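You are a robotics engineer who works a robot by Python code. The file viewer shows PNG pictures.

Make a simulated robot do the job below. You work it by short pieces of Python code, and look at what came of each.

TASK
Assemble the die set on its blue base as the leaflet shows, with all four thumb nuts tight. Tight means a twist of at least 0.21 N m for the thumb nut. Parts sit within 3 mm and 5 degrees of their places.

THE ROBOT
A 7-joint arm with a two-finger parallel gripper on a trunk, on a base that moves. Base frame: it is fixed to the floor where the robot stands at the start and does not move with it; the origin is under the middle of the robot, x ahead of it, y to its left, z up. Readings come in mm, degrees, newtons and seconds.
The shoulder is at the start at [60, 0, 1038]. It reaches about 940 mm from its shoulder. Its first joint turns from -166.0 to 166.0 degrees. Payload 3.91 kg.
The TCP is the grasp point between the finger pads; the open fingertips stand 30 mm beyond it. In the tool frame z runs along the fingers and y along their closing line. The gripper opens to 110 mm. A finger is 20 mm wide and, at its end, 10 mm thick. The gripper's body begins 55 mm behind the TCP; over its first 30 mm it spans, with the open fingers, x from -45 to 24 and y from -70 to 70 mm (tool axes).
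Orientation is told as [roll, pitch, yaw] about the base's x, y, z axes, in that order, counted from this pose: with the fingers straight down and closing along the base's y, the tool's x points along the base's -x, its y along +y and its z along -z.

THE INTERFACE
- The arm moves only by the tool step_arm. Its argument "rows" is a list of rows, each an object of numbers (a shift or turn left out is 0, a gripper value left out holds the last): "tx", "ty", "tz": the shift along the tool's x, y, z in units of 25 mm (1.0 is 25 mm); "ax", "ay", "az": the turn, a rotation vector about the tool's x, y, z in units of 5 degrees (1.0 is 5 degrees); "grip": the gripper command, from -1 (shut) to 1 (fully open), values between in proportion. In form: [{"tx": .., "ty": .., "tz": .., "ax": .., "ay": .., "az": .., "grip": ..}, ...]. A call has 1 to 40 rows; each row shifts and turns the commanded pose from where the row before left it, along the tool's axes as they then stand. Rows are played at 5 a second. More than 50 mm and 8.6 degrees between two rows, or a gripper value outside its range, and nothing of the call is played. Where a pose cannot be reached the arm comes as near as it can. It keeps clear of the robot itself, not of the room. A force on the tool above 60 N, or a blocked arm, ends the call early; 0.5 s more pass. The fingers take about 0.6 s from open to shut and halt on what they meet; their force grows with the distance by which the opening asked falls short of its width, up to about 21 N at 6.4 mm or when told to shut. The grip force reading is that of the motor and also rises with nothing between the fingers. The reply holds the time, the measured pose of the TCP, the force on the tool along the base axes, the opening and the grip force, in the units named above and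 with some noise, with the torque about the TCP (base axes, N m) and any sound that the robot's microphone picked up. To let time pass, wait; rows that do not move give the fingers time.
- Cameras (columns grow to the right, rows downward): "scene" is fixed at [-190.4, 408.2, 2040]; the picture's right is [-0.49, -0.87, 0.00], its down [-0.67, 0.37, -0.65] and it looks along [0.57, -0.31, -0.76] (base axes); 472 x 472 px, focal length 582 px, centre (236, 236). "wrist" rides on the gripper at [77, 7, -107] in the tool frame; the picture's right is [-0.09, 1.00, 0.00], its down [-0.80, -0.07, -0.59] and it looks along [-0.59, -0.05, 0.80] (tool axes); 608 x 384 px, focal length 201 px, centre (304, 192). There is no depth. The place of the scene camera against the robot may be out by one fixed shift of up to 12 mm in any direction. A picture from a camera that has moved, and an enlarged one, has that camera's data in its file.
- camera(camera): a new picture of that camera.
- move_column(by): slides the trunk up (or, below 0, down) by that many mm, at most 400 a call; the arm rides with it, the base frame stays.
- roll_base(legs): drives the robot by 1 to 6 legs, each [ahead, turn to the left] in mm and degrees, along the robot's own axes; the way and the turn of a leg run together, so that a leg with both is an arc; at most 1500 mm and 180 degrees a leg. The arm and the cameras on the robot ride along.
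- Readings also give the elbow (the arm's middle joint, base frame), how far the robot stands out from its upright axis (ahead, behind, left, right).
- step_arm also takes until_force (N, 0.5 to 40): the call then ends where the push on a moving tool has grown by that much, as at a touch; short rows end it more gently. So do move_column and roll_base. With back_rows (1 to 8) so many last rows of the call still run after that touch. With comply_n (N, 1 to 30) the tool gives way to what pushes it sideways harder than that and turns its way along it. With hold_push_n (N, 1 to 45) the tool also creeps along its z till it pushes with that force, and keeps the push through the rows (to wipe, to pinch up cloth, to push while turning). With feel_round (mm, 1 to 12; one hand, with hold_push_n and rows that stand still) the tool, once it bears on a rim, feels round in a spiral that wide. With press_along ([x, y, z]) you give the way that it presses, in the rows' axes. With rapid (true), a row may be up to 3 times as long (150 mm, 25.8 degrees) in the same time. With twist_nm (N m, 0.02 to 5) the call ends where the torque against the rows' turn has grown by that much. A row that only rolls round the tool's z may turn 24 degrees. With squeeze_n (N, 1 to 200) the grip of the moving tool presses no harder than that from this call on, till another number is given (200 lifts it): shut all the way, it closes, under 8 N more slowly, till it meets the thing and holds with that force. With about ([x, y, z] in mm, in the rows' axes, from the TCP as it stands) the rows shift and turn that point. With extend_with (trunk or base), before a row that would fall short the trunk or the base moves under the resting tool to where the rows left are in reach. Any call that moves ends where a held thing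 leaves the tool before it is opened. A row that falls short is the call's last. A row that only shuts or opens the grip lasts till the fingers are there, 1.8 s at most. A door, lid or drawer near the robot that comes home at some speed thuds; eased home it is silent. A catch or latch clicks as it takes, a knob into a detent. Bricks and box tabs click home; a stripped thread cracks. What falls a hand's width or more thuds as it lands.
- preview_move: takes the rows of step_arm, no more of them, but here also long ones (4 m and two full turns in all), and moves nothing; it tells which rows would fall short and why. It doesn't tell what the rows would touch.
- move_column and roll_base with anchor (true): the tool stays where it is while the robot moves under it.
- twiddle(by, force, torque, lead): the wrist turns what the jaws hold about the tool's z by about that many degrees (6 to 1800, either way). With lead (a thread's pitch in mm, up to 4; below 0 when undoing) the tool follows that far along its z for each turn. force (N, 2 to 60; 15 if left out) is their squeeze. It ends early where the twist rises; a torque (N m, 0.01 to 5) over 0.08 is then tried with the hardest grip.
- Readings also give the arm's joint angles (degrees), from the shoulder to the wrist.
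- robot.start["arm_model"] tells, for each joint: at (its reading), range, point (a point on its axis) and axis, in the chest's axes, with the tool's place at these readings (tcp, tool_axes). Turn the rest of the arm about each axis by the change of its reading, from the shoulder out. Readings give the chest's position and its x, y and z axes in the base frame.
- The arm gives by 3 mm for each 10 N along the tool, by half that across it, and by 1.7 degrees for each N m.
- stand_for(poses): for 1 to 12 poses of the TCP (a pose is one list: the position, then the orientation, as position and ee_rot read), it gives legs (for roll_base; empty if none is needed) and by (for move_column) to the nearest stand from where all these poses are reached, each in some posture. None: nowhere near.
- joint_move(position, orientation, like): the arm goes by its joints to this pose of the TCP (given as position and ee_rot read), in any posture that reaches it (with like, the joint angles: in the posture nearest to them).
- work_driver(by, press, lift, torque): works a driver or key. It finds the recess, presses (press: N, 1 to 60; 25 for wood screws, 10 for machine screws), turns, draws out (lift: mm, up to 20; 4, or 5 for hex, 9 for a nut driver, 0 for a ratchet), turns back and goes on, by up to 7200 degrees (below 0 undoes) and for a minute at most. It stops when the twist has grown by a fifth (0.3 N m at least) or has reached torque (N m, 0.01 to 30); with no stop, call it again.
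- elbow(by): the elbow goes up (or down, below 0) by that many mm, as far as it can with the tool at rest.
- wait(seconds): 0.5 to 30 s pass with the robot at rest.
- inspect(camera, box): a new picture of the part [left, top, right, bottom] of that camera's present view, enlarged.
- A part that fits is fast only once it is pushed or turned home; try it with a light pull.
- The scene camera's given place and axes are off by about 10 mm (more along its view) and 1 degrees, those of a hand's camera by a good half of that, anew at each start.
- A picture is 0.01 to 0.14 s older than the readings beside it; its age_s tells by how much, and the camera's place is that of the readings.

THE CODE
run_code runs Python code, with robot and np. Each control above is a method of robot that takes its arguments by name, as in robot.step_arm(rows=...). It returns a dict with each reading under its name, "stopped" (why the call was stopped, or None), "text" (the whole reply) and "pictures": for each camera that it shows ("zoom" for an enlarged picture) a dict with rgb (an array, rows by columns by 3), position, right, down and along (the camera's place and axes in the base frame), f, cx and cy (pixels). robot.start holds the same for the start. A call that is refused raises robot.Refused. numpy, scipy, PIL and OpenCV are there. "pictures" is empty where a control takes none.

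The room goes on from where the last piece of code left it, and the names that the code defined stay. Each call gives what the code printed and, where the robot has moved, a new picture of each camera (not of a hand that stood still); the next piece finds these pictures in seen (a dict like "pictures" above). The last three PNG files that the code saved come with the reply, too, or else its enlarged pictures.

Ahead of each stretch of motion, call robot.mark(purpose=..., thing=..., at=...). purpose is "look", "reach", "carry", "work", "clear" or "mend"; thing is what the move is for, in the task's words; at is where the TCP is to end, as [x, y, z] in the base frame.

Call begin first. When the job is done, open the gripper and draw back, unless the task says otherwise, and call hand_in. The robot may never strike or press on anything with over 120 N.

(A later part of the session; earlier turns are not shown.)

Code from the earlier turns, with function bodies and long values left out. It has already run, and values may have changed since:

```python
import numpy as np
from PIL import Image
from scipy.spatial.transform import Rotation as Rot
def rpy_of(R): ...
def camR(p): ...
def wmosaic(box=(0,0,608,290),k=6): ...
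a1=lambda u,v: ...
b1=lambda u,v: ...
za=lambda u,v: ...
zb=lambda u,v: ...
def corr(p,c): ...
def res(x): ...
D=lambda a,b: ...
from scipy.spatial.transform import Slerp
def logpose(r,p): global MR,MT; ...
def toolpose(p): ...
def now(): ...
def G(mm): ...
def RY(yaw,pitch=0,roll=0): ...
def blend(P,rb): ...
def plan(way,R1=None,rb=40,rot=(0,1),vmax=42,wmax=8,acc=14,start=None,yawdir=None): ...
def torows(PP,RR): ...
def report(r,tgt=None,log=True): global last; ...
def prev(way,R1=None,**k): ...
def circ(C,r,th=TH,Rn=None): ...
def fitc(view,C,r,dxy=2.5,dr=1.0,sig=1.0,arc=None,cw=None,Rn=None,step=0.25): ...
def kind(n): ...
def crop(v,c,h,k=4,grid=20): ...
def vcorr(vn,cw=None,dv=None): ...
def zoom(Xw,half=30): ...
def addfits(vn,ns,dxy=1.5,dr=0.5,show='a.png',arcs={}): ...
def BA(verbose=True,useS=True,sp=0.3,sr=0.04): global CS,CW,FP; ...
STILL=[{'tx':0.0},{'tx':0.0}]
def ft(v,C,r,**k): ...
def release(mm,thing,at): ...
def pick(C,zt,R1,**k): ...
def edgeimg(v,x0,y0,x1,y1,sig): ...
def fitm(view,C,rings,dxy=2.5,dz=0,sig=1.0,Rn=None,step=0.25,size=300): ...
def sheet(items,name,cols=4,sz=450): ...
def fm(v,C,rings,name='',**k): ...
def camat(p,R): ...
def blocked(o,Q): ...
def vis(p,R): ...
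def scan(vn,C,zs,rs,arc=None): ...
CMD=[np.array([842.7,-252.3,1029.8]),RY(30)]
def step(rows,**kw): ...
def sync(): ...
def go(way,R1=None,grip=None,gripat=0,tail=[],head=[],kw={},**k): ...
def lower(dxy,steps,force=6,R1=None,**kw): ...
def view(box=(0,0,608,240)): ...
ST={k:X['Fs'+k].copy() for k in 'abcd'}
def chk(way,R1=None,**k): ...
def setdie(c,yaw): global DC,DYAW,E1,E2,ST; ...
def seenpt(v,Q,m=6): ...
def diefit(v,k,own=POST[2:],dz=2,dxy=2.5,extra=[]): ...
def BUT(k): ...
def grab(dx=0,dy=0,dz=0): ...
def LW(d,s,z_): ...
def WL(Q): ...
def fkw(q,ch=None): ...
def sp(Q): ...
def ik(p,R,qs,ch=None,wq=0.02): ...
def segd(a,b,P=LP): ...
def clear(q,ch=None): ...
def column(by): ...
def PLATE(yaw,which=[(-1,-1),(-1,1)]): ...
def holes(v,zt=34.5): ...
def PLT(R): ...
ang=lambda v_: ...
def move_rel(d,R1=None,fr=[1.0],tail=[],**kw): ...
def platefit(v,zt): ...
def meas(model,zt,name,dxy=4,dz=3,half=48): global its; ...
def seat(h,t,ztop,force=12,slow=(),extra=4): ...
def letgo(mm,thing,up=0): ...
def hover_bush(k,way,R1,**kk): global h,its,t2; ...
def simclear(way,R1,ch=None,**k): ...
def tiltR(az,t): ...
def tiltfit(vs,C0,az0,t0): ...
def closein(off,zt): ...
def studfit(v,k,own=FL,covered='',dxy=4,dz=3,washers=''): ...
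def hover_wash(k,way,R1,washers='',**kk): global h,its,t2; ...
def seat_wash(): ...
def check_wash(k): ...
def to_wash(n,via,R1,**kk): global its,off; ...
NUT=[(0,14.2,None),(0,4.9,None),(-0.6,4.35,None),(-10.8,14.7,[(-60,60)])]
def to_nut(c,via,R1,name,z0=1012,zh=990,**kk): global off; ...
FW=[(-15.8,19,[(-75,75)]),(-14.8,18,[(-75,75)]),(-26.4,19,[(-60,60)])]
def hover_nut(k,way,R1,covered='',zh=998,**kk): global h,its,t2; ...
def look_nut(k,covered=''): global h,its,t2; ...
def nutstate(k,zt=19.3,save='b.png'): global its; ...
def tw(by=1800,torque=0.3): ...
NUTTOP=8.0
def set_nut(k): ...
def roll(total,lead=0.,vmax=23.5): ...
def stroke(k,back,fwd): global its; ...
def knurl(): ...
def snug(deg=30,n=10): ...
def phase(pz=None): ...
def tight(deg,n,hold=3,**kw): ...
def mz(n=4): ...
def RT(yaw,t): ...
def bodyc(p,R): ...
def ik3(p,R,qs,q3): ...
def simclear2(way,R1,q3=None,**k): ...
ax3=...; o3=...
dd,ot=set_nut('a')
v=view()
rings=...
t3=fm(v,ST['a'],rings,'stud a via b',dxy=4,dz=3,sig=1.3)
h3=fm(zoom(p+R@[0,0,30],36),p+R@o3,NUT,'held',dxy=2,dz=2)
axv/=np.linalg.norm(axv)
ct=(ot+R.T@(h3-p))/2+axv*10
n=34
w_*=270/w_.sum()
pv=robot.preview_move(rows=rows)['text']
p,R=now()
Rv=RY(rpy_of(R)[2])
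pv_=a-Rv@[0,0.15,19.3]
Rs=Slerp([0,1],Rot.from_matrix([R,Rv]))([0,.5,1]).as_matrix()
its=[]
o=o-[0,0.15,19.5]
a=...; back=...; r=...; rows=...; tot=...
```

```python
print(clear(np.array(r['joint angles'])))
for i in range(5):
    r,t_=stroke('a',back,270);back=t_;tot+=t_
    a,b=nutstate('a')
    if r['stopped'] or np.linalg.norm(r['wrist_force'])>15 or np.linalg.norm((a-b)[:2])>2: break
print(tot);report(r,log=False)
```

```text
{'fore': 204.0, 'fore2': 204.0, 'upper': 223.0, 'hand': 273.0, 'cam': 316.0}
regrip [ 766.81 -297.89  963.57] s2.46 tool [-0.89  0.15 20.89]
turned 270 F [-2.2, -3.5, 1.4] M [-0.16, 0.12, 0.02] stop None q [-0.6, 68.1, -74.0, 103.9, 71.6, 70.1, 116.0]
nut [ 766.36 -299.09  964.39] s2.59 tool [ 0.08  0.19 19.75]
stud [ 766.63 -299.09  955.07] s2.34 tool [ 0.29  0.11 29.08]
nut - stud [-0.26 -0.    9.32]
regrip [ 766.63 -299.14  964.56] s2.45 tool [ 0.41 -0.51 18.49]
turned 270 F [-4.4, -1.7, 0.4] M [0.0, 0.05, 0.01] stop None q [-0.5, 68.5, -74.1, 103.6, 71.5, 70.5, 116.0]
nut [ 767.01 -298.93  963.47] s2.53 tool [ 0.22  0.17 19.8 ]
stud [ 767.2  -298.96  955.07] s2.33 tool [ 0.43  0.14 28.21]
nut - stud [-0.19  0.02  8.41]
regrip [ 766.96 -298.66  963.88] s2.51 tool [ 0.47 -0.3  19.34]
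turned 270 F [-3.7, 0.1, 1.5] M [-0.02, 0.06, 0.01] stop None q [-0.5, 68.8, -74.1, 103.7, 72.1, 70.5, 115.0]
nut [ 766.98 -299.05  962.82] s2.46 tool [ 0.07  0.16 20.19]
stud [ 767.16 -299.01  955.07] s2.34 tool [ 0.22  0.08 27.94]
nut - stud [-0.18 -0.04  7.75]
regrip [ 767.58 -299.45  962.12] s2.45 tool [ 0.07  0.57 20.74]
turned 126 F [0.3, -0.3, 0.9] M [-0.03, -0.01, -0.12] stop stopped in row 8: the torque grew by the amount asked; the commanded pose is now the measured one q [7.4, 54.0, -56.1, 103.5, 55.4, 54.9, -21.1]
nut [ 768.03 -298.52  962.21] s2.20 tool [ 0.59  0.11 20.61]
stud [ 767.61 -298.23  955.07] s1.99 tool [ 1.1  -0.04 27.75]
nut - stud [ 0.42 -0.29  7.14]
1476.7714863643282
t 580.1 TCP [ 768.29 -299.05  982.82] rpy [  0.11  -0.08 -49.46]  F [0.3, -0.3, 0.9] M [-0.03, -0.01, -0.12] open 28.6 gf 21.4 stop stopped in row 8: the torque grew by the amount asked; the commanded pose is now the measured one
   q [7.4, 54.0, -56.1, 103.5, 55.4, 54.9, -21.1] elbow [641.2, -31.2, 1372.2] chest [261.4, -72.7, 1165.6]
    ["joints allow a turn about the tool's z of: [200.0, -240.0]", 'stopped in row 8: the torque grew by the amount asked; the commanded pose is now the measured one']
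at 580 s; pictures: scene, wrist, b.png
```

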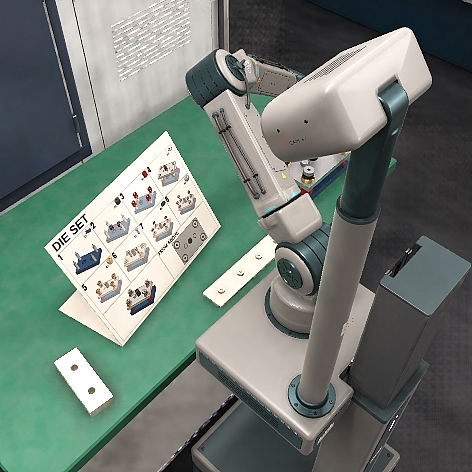

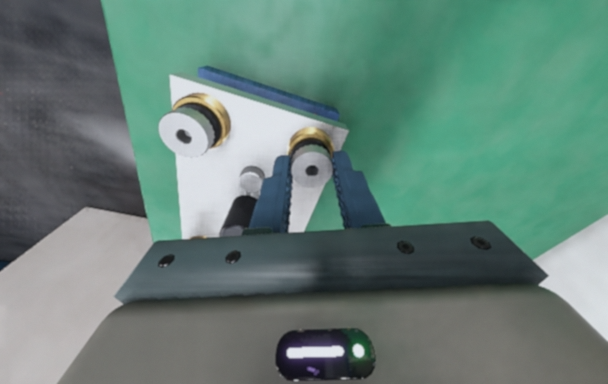

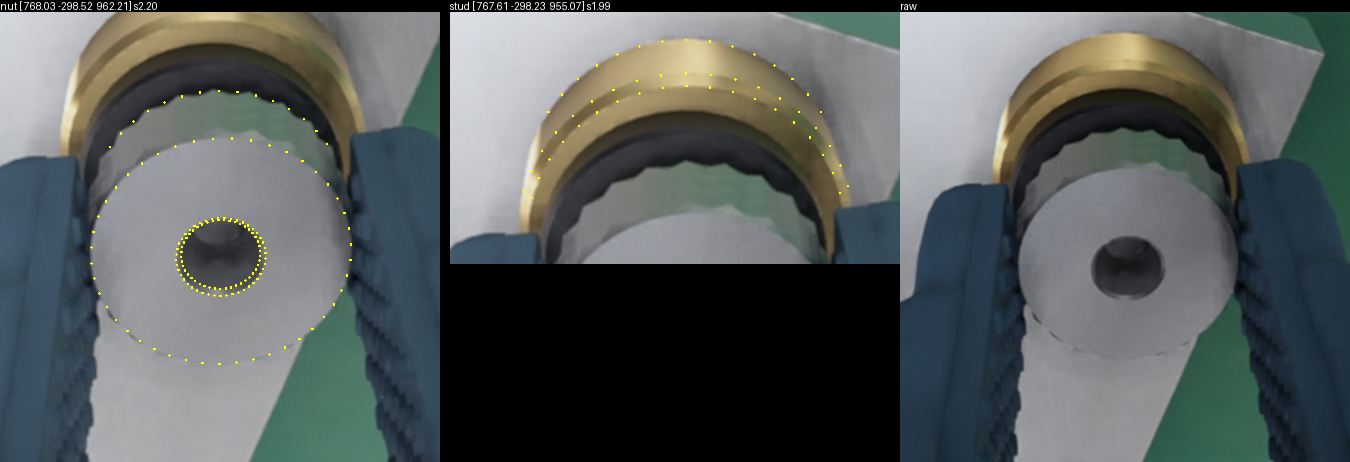

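```python
r=tight(14,8,hold=0)
hi=0
for i in range(7):
    r=tight(3.5,2,hold=0)
    if r['moment'][2]>=0.24: hi+=1
    if hi>=3 or (hi and r['moment'][2]<0.2): break
Image.fromarray(zoom(now()[0]+now()[1]@[0,0,30],36)['rgb']).save('a.png')
```

```text
hand turned 13.0 phase (24, np.float64(2.3), np.float64(0.11)) (24, np.float64(-0.1), np.float64(0.106)) M [-0.01, 0.0, 0.3] F [-0.6, -0.6, 0.3] open 28.6 None
[]
hand turned 3.5 phase (24, np.float64(-0.1), np.float64(0.104)) (24, np.float64(-0.6), np.float64(0.107)) M [0.0, 0.02, 0.29] F [-0.6, -0.5, 0.1] open 28.6 None
[]
hand turned 3.5 phase (24, np.float64(-0.6), np.float64(0.108)) (24, np.float64(-0.9), np.float64(0.108)) M [0.01, 0.02, 0.36] F [-0.9, -0.6, 0.3] open 28.6 None
[]
hand turned 4.0 phase (24, np.float64(-0.9), np.float64(0.108)) (24, np.float64(-4.5), np.float64(0.109)) M [0.0, -0.03, 0.18] F [-0.4, -0.3, -0.3] open 28.7 None
[]
at 584 s; pictures: scene, wrist, a.png
```

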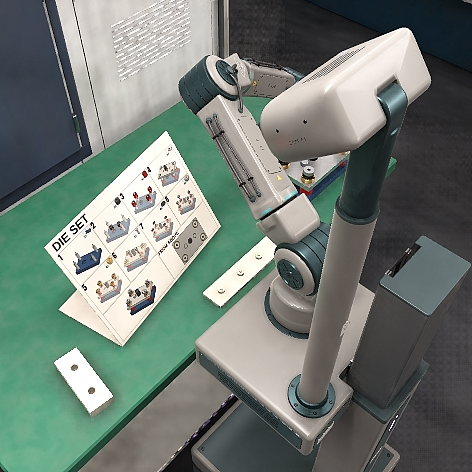

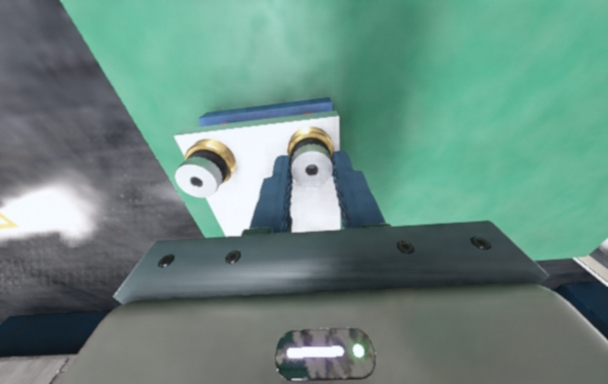

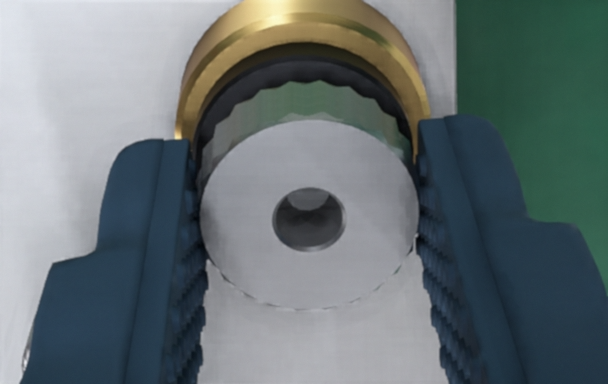

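```python
last=r;letgo(52,'thumb nut');sync();p=CMD[0].copy()
way=[[p[0],p[1],1040],[p[0]-25,p[1]-20,1110]]
simclear2(way,None,rb=30,acc=12)
robot.mark(purpose='clear',thing='die set',at=[float(x) for x in way[-1]])
go(way,None,grip=110,gripat=0.35,rb=30,acc=12,tail=STILL)
v=view();its=[]
Image.fromarray(zoom(np.array([751,-386,935.]),95)['rgb']).resize((1216,768),Image.BICUBIC).save('a.png')
z=robot.inspect(camera='scene',box=[255,130,355,230])['pictures']['zoom'];Image.fromarray(z['rgb']).resize((800,800),Image.BICUBIC).save('c.png')
```

```text
open 51.9 [-0.8, -1.0, -0.8]
7 {'fore': (251.0, 0), 'fore2': (254.0, 0), 'upper': (290.0, 0), 'hand': (274.0, 0), 'cam': (211.0, 0), 'fing': (254.0, 0), 'body': (242.0, 0)} [  2.  46. -71. 101.  47.  69.   4.] 0.0
t 586.9 TCP [ 743.59 -319.7  1110.59] rpy [  0.2   -0.14 -73.8 ] ('err', array([0.23, 1.13, 0.59])) F [-1.0, 0.0, 0.4] M [-0.02, 0.01, 0.0] open 109.9 gf 0.1 stop None
   q [2.5, 45.7, -70.7, 101.4, 46.8, 68.2, 4.3] elbow [597.1, -14.2, 1419.5] chest [260.5, -73.3, 1164.9]
    ['mean force: [0.16, 0.36, 0.13]', "joints allow a turn about the tool's z of: [180.0, -260.0]"]
at 587 s; pictures: scene, wrist, a.png, c.png
```

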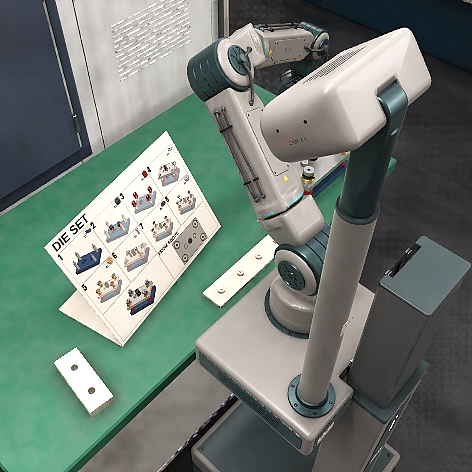

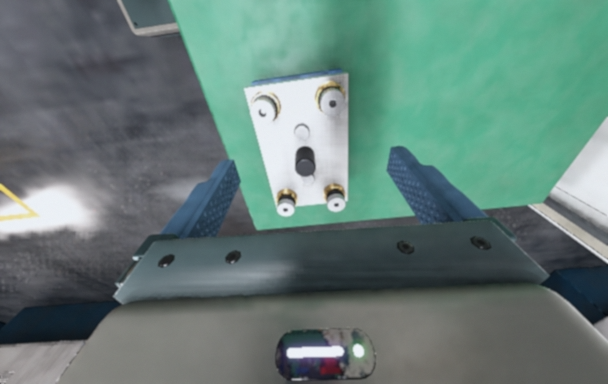

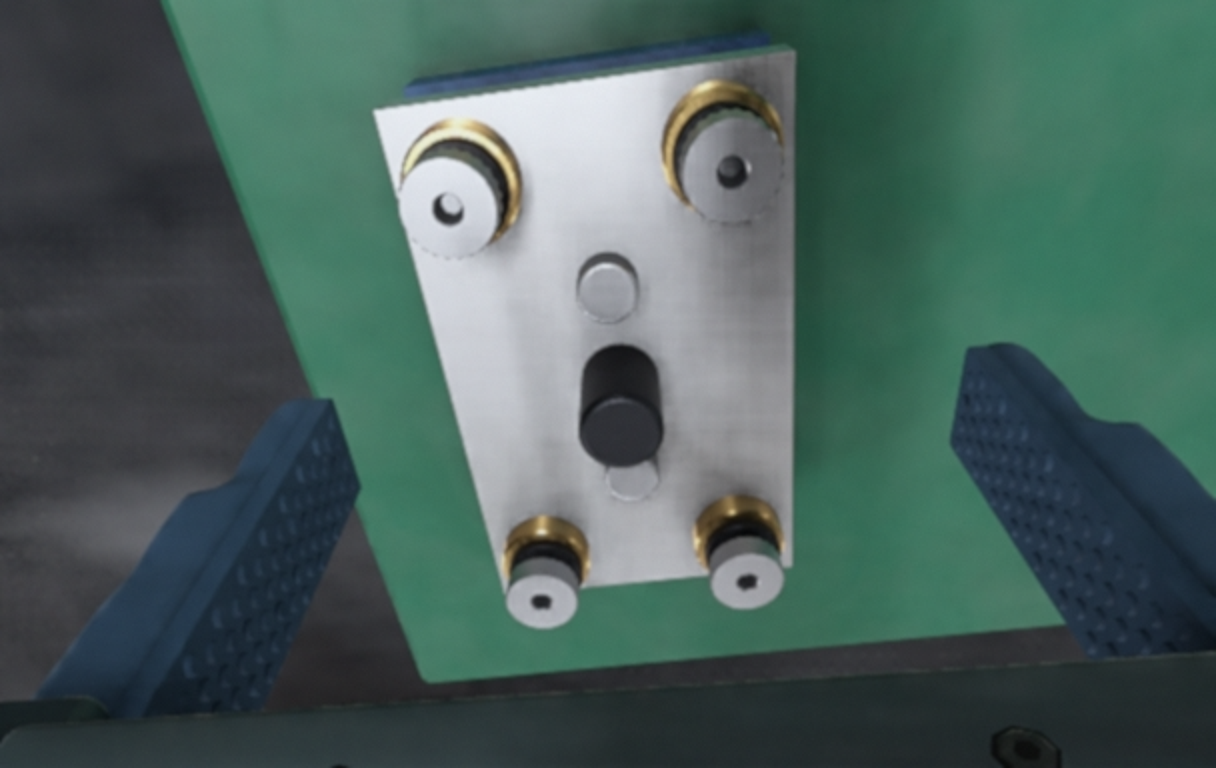

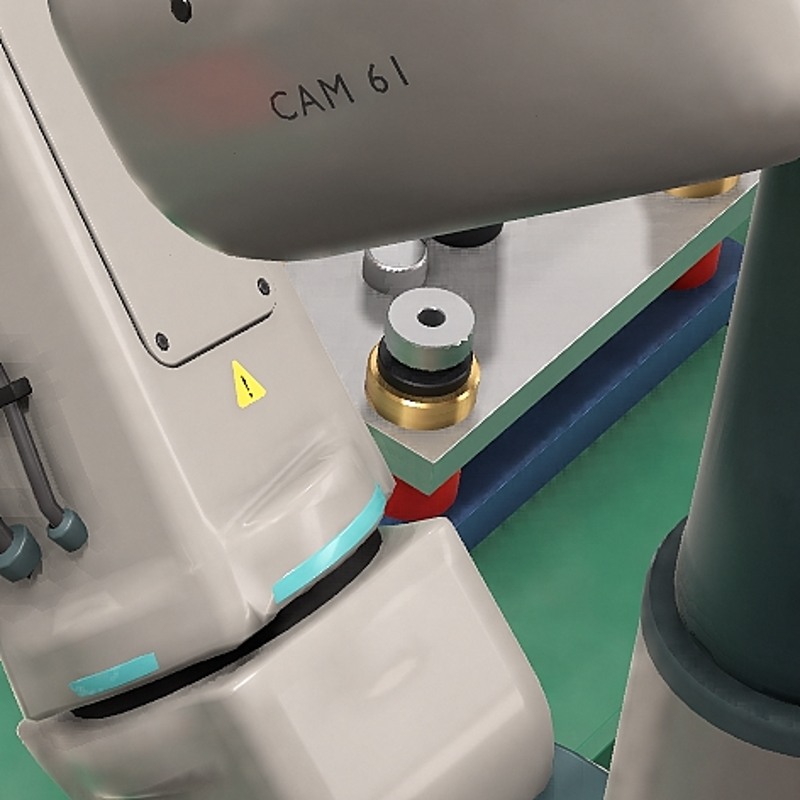

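```python
its=[]
for k in 'abcd':
    pz=zoom(ST[k],32)
    c=fm(pz,ST[k]+[0,0,NUTTOP],[(0,14.2,None),(0,4.9,None),(-NUTTOP-15.8,19,[(-70,70)]),(-NUTTOP-26.4,19,[(-55,55)])],'nut '+k,dxy=5,dz=0,size=330)
sheet(its,'b.png')
s0=robot.start['pictures']['scene']['rgb'];s1=robot.camera(camera='scene')['pictures']['scene']['rgb']
Image.fromarray(np.hstack([s0,s1])).resize((1700,850),Image.BICUBIC).save('a.png')
z=robot.inspect(camera='scene',box=[40,125,230,350])['pictures']['zoom'];Image.fromarray(z['rgb']).rotate(-43,Image.BICUBIC,expand=True).resize((1200,1200),Image.BICUBIC).save('c.png')
```

```text
nut a [ 768.66 -298.71  963.07] s1.75 tool [ 13.53  29.42 147.59]
nut b [ 689.31 -325.18  963.07] s2.46 tool [ 10.24 -54.16 147.31]
nut c [ 738.34 -472.56  963.07] s2.42 tool [-144.97  -48.19  147.71]
nut d [ 817.68 -445.99  963.07] s2.11 tool [-141.58   35.42  147.99]
at 587 s; pictures: b.png, a.png, c.png
```

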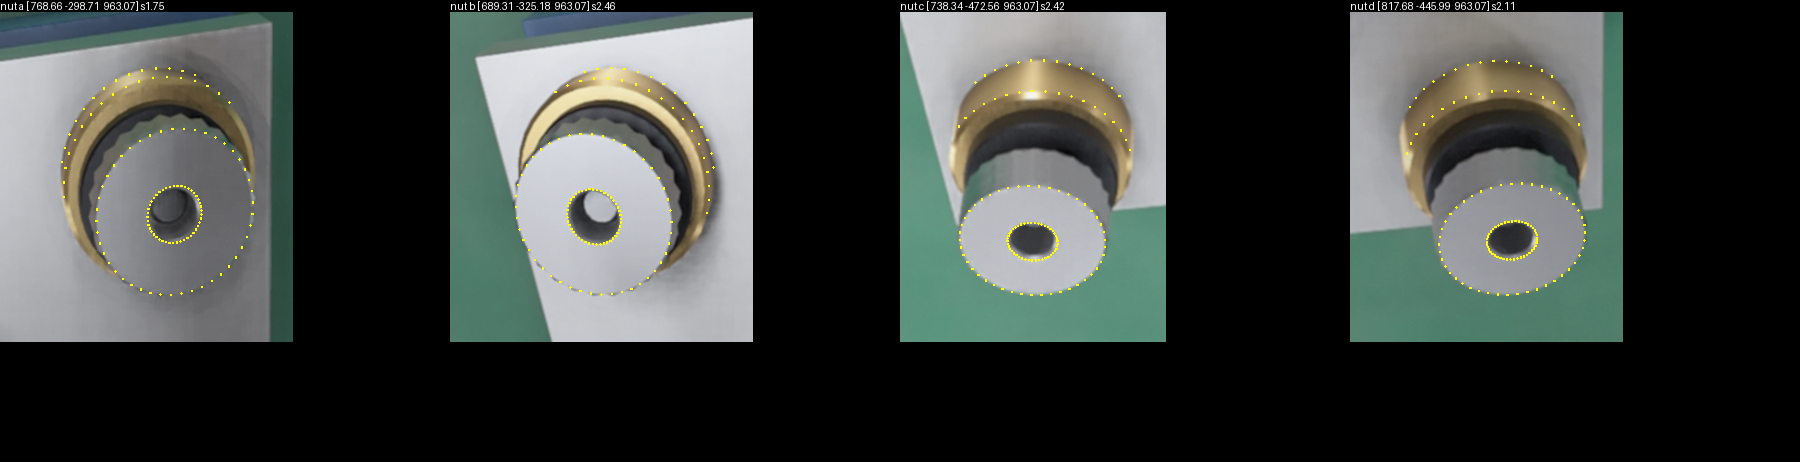

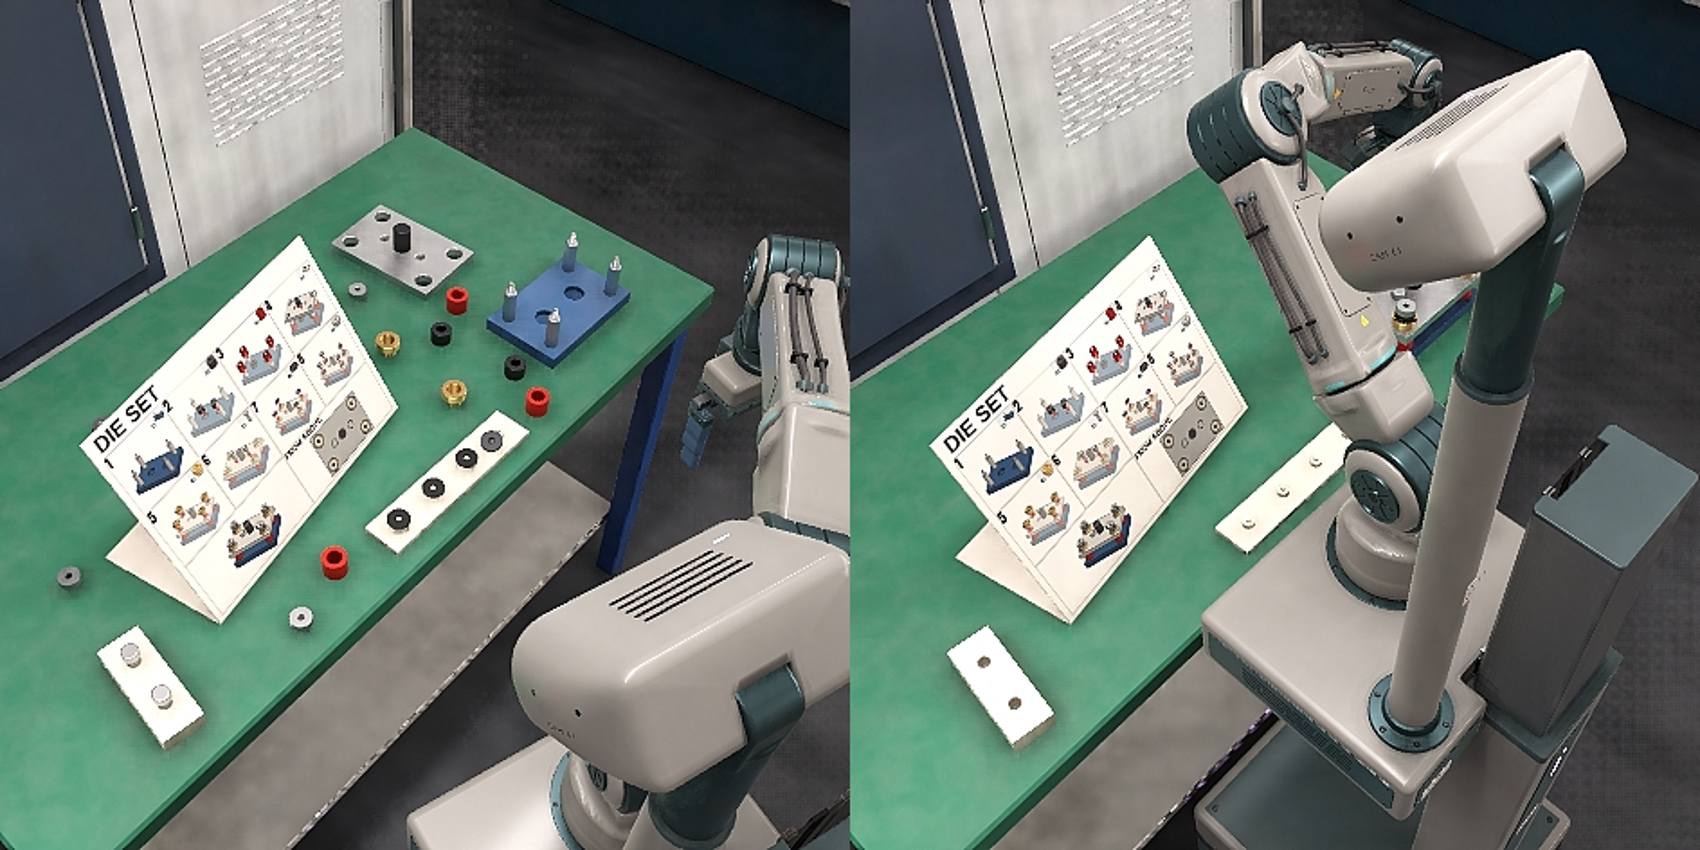

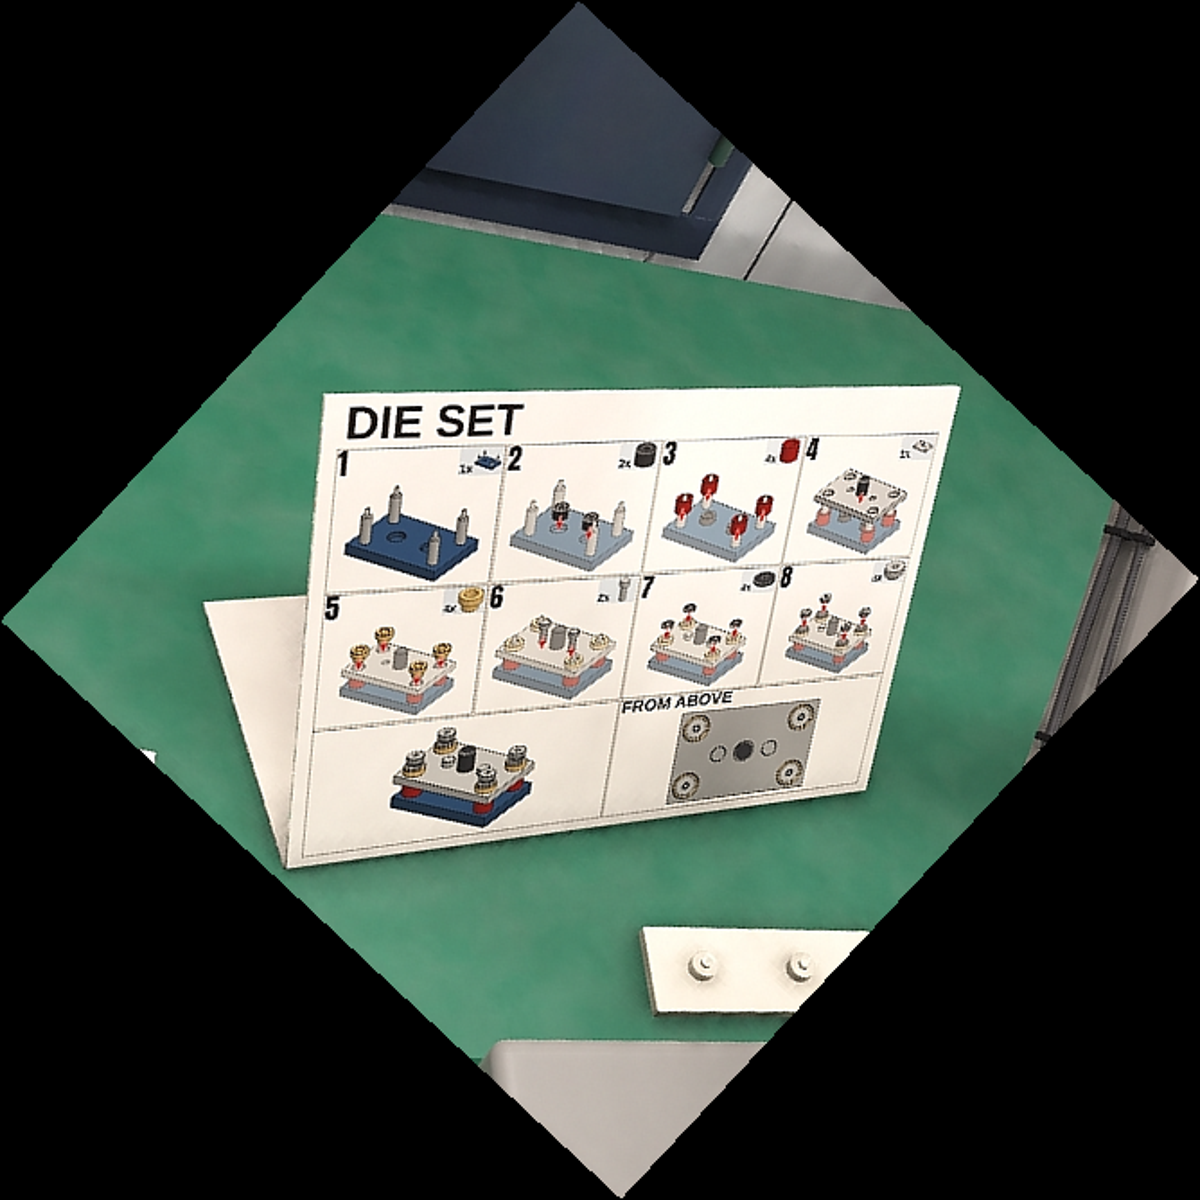

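Request:
hand_in()

```text
Handed in.
```

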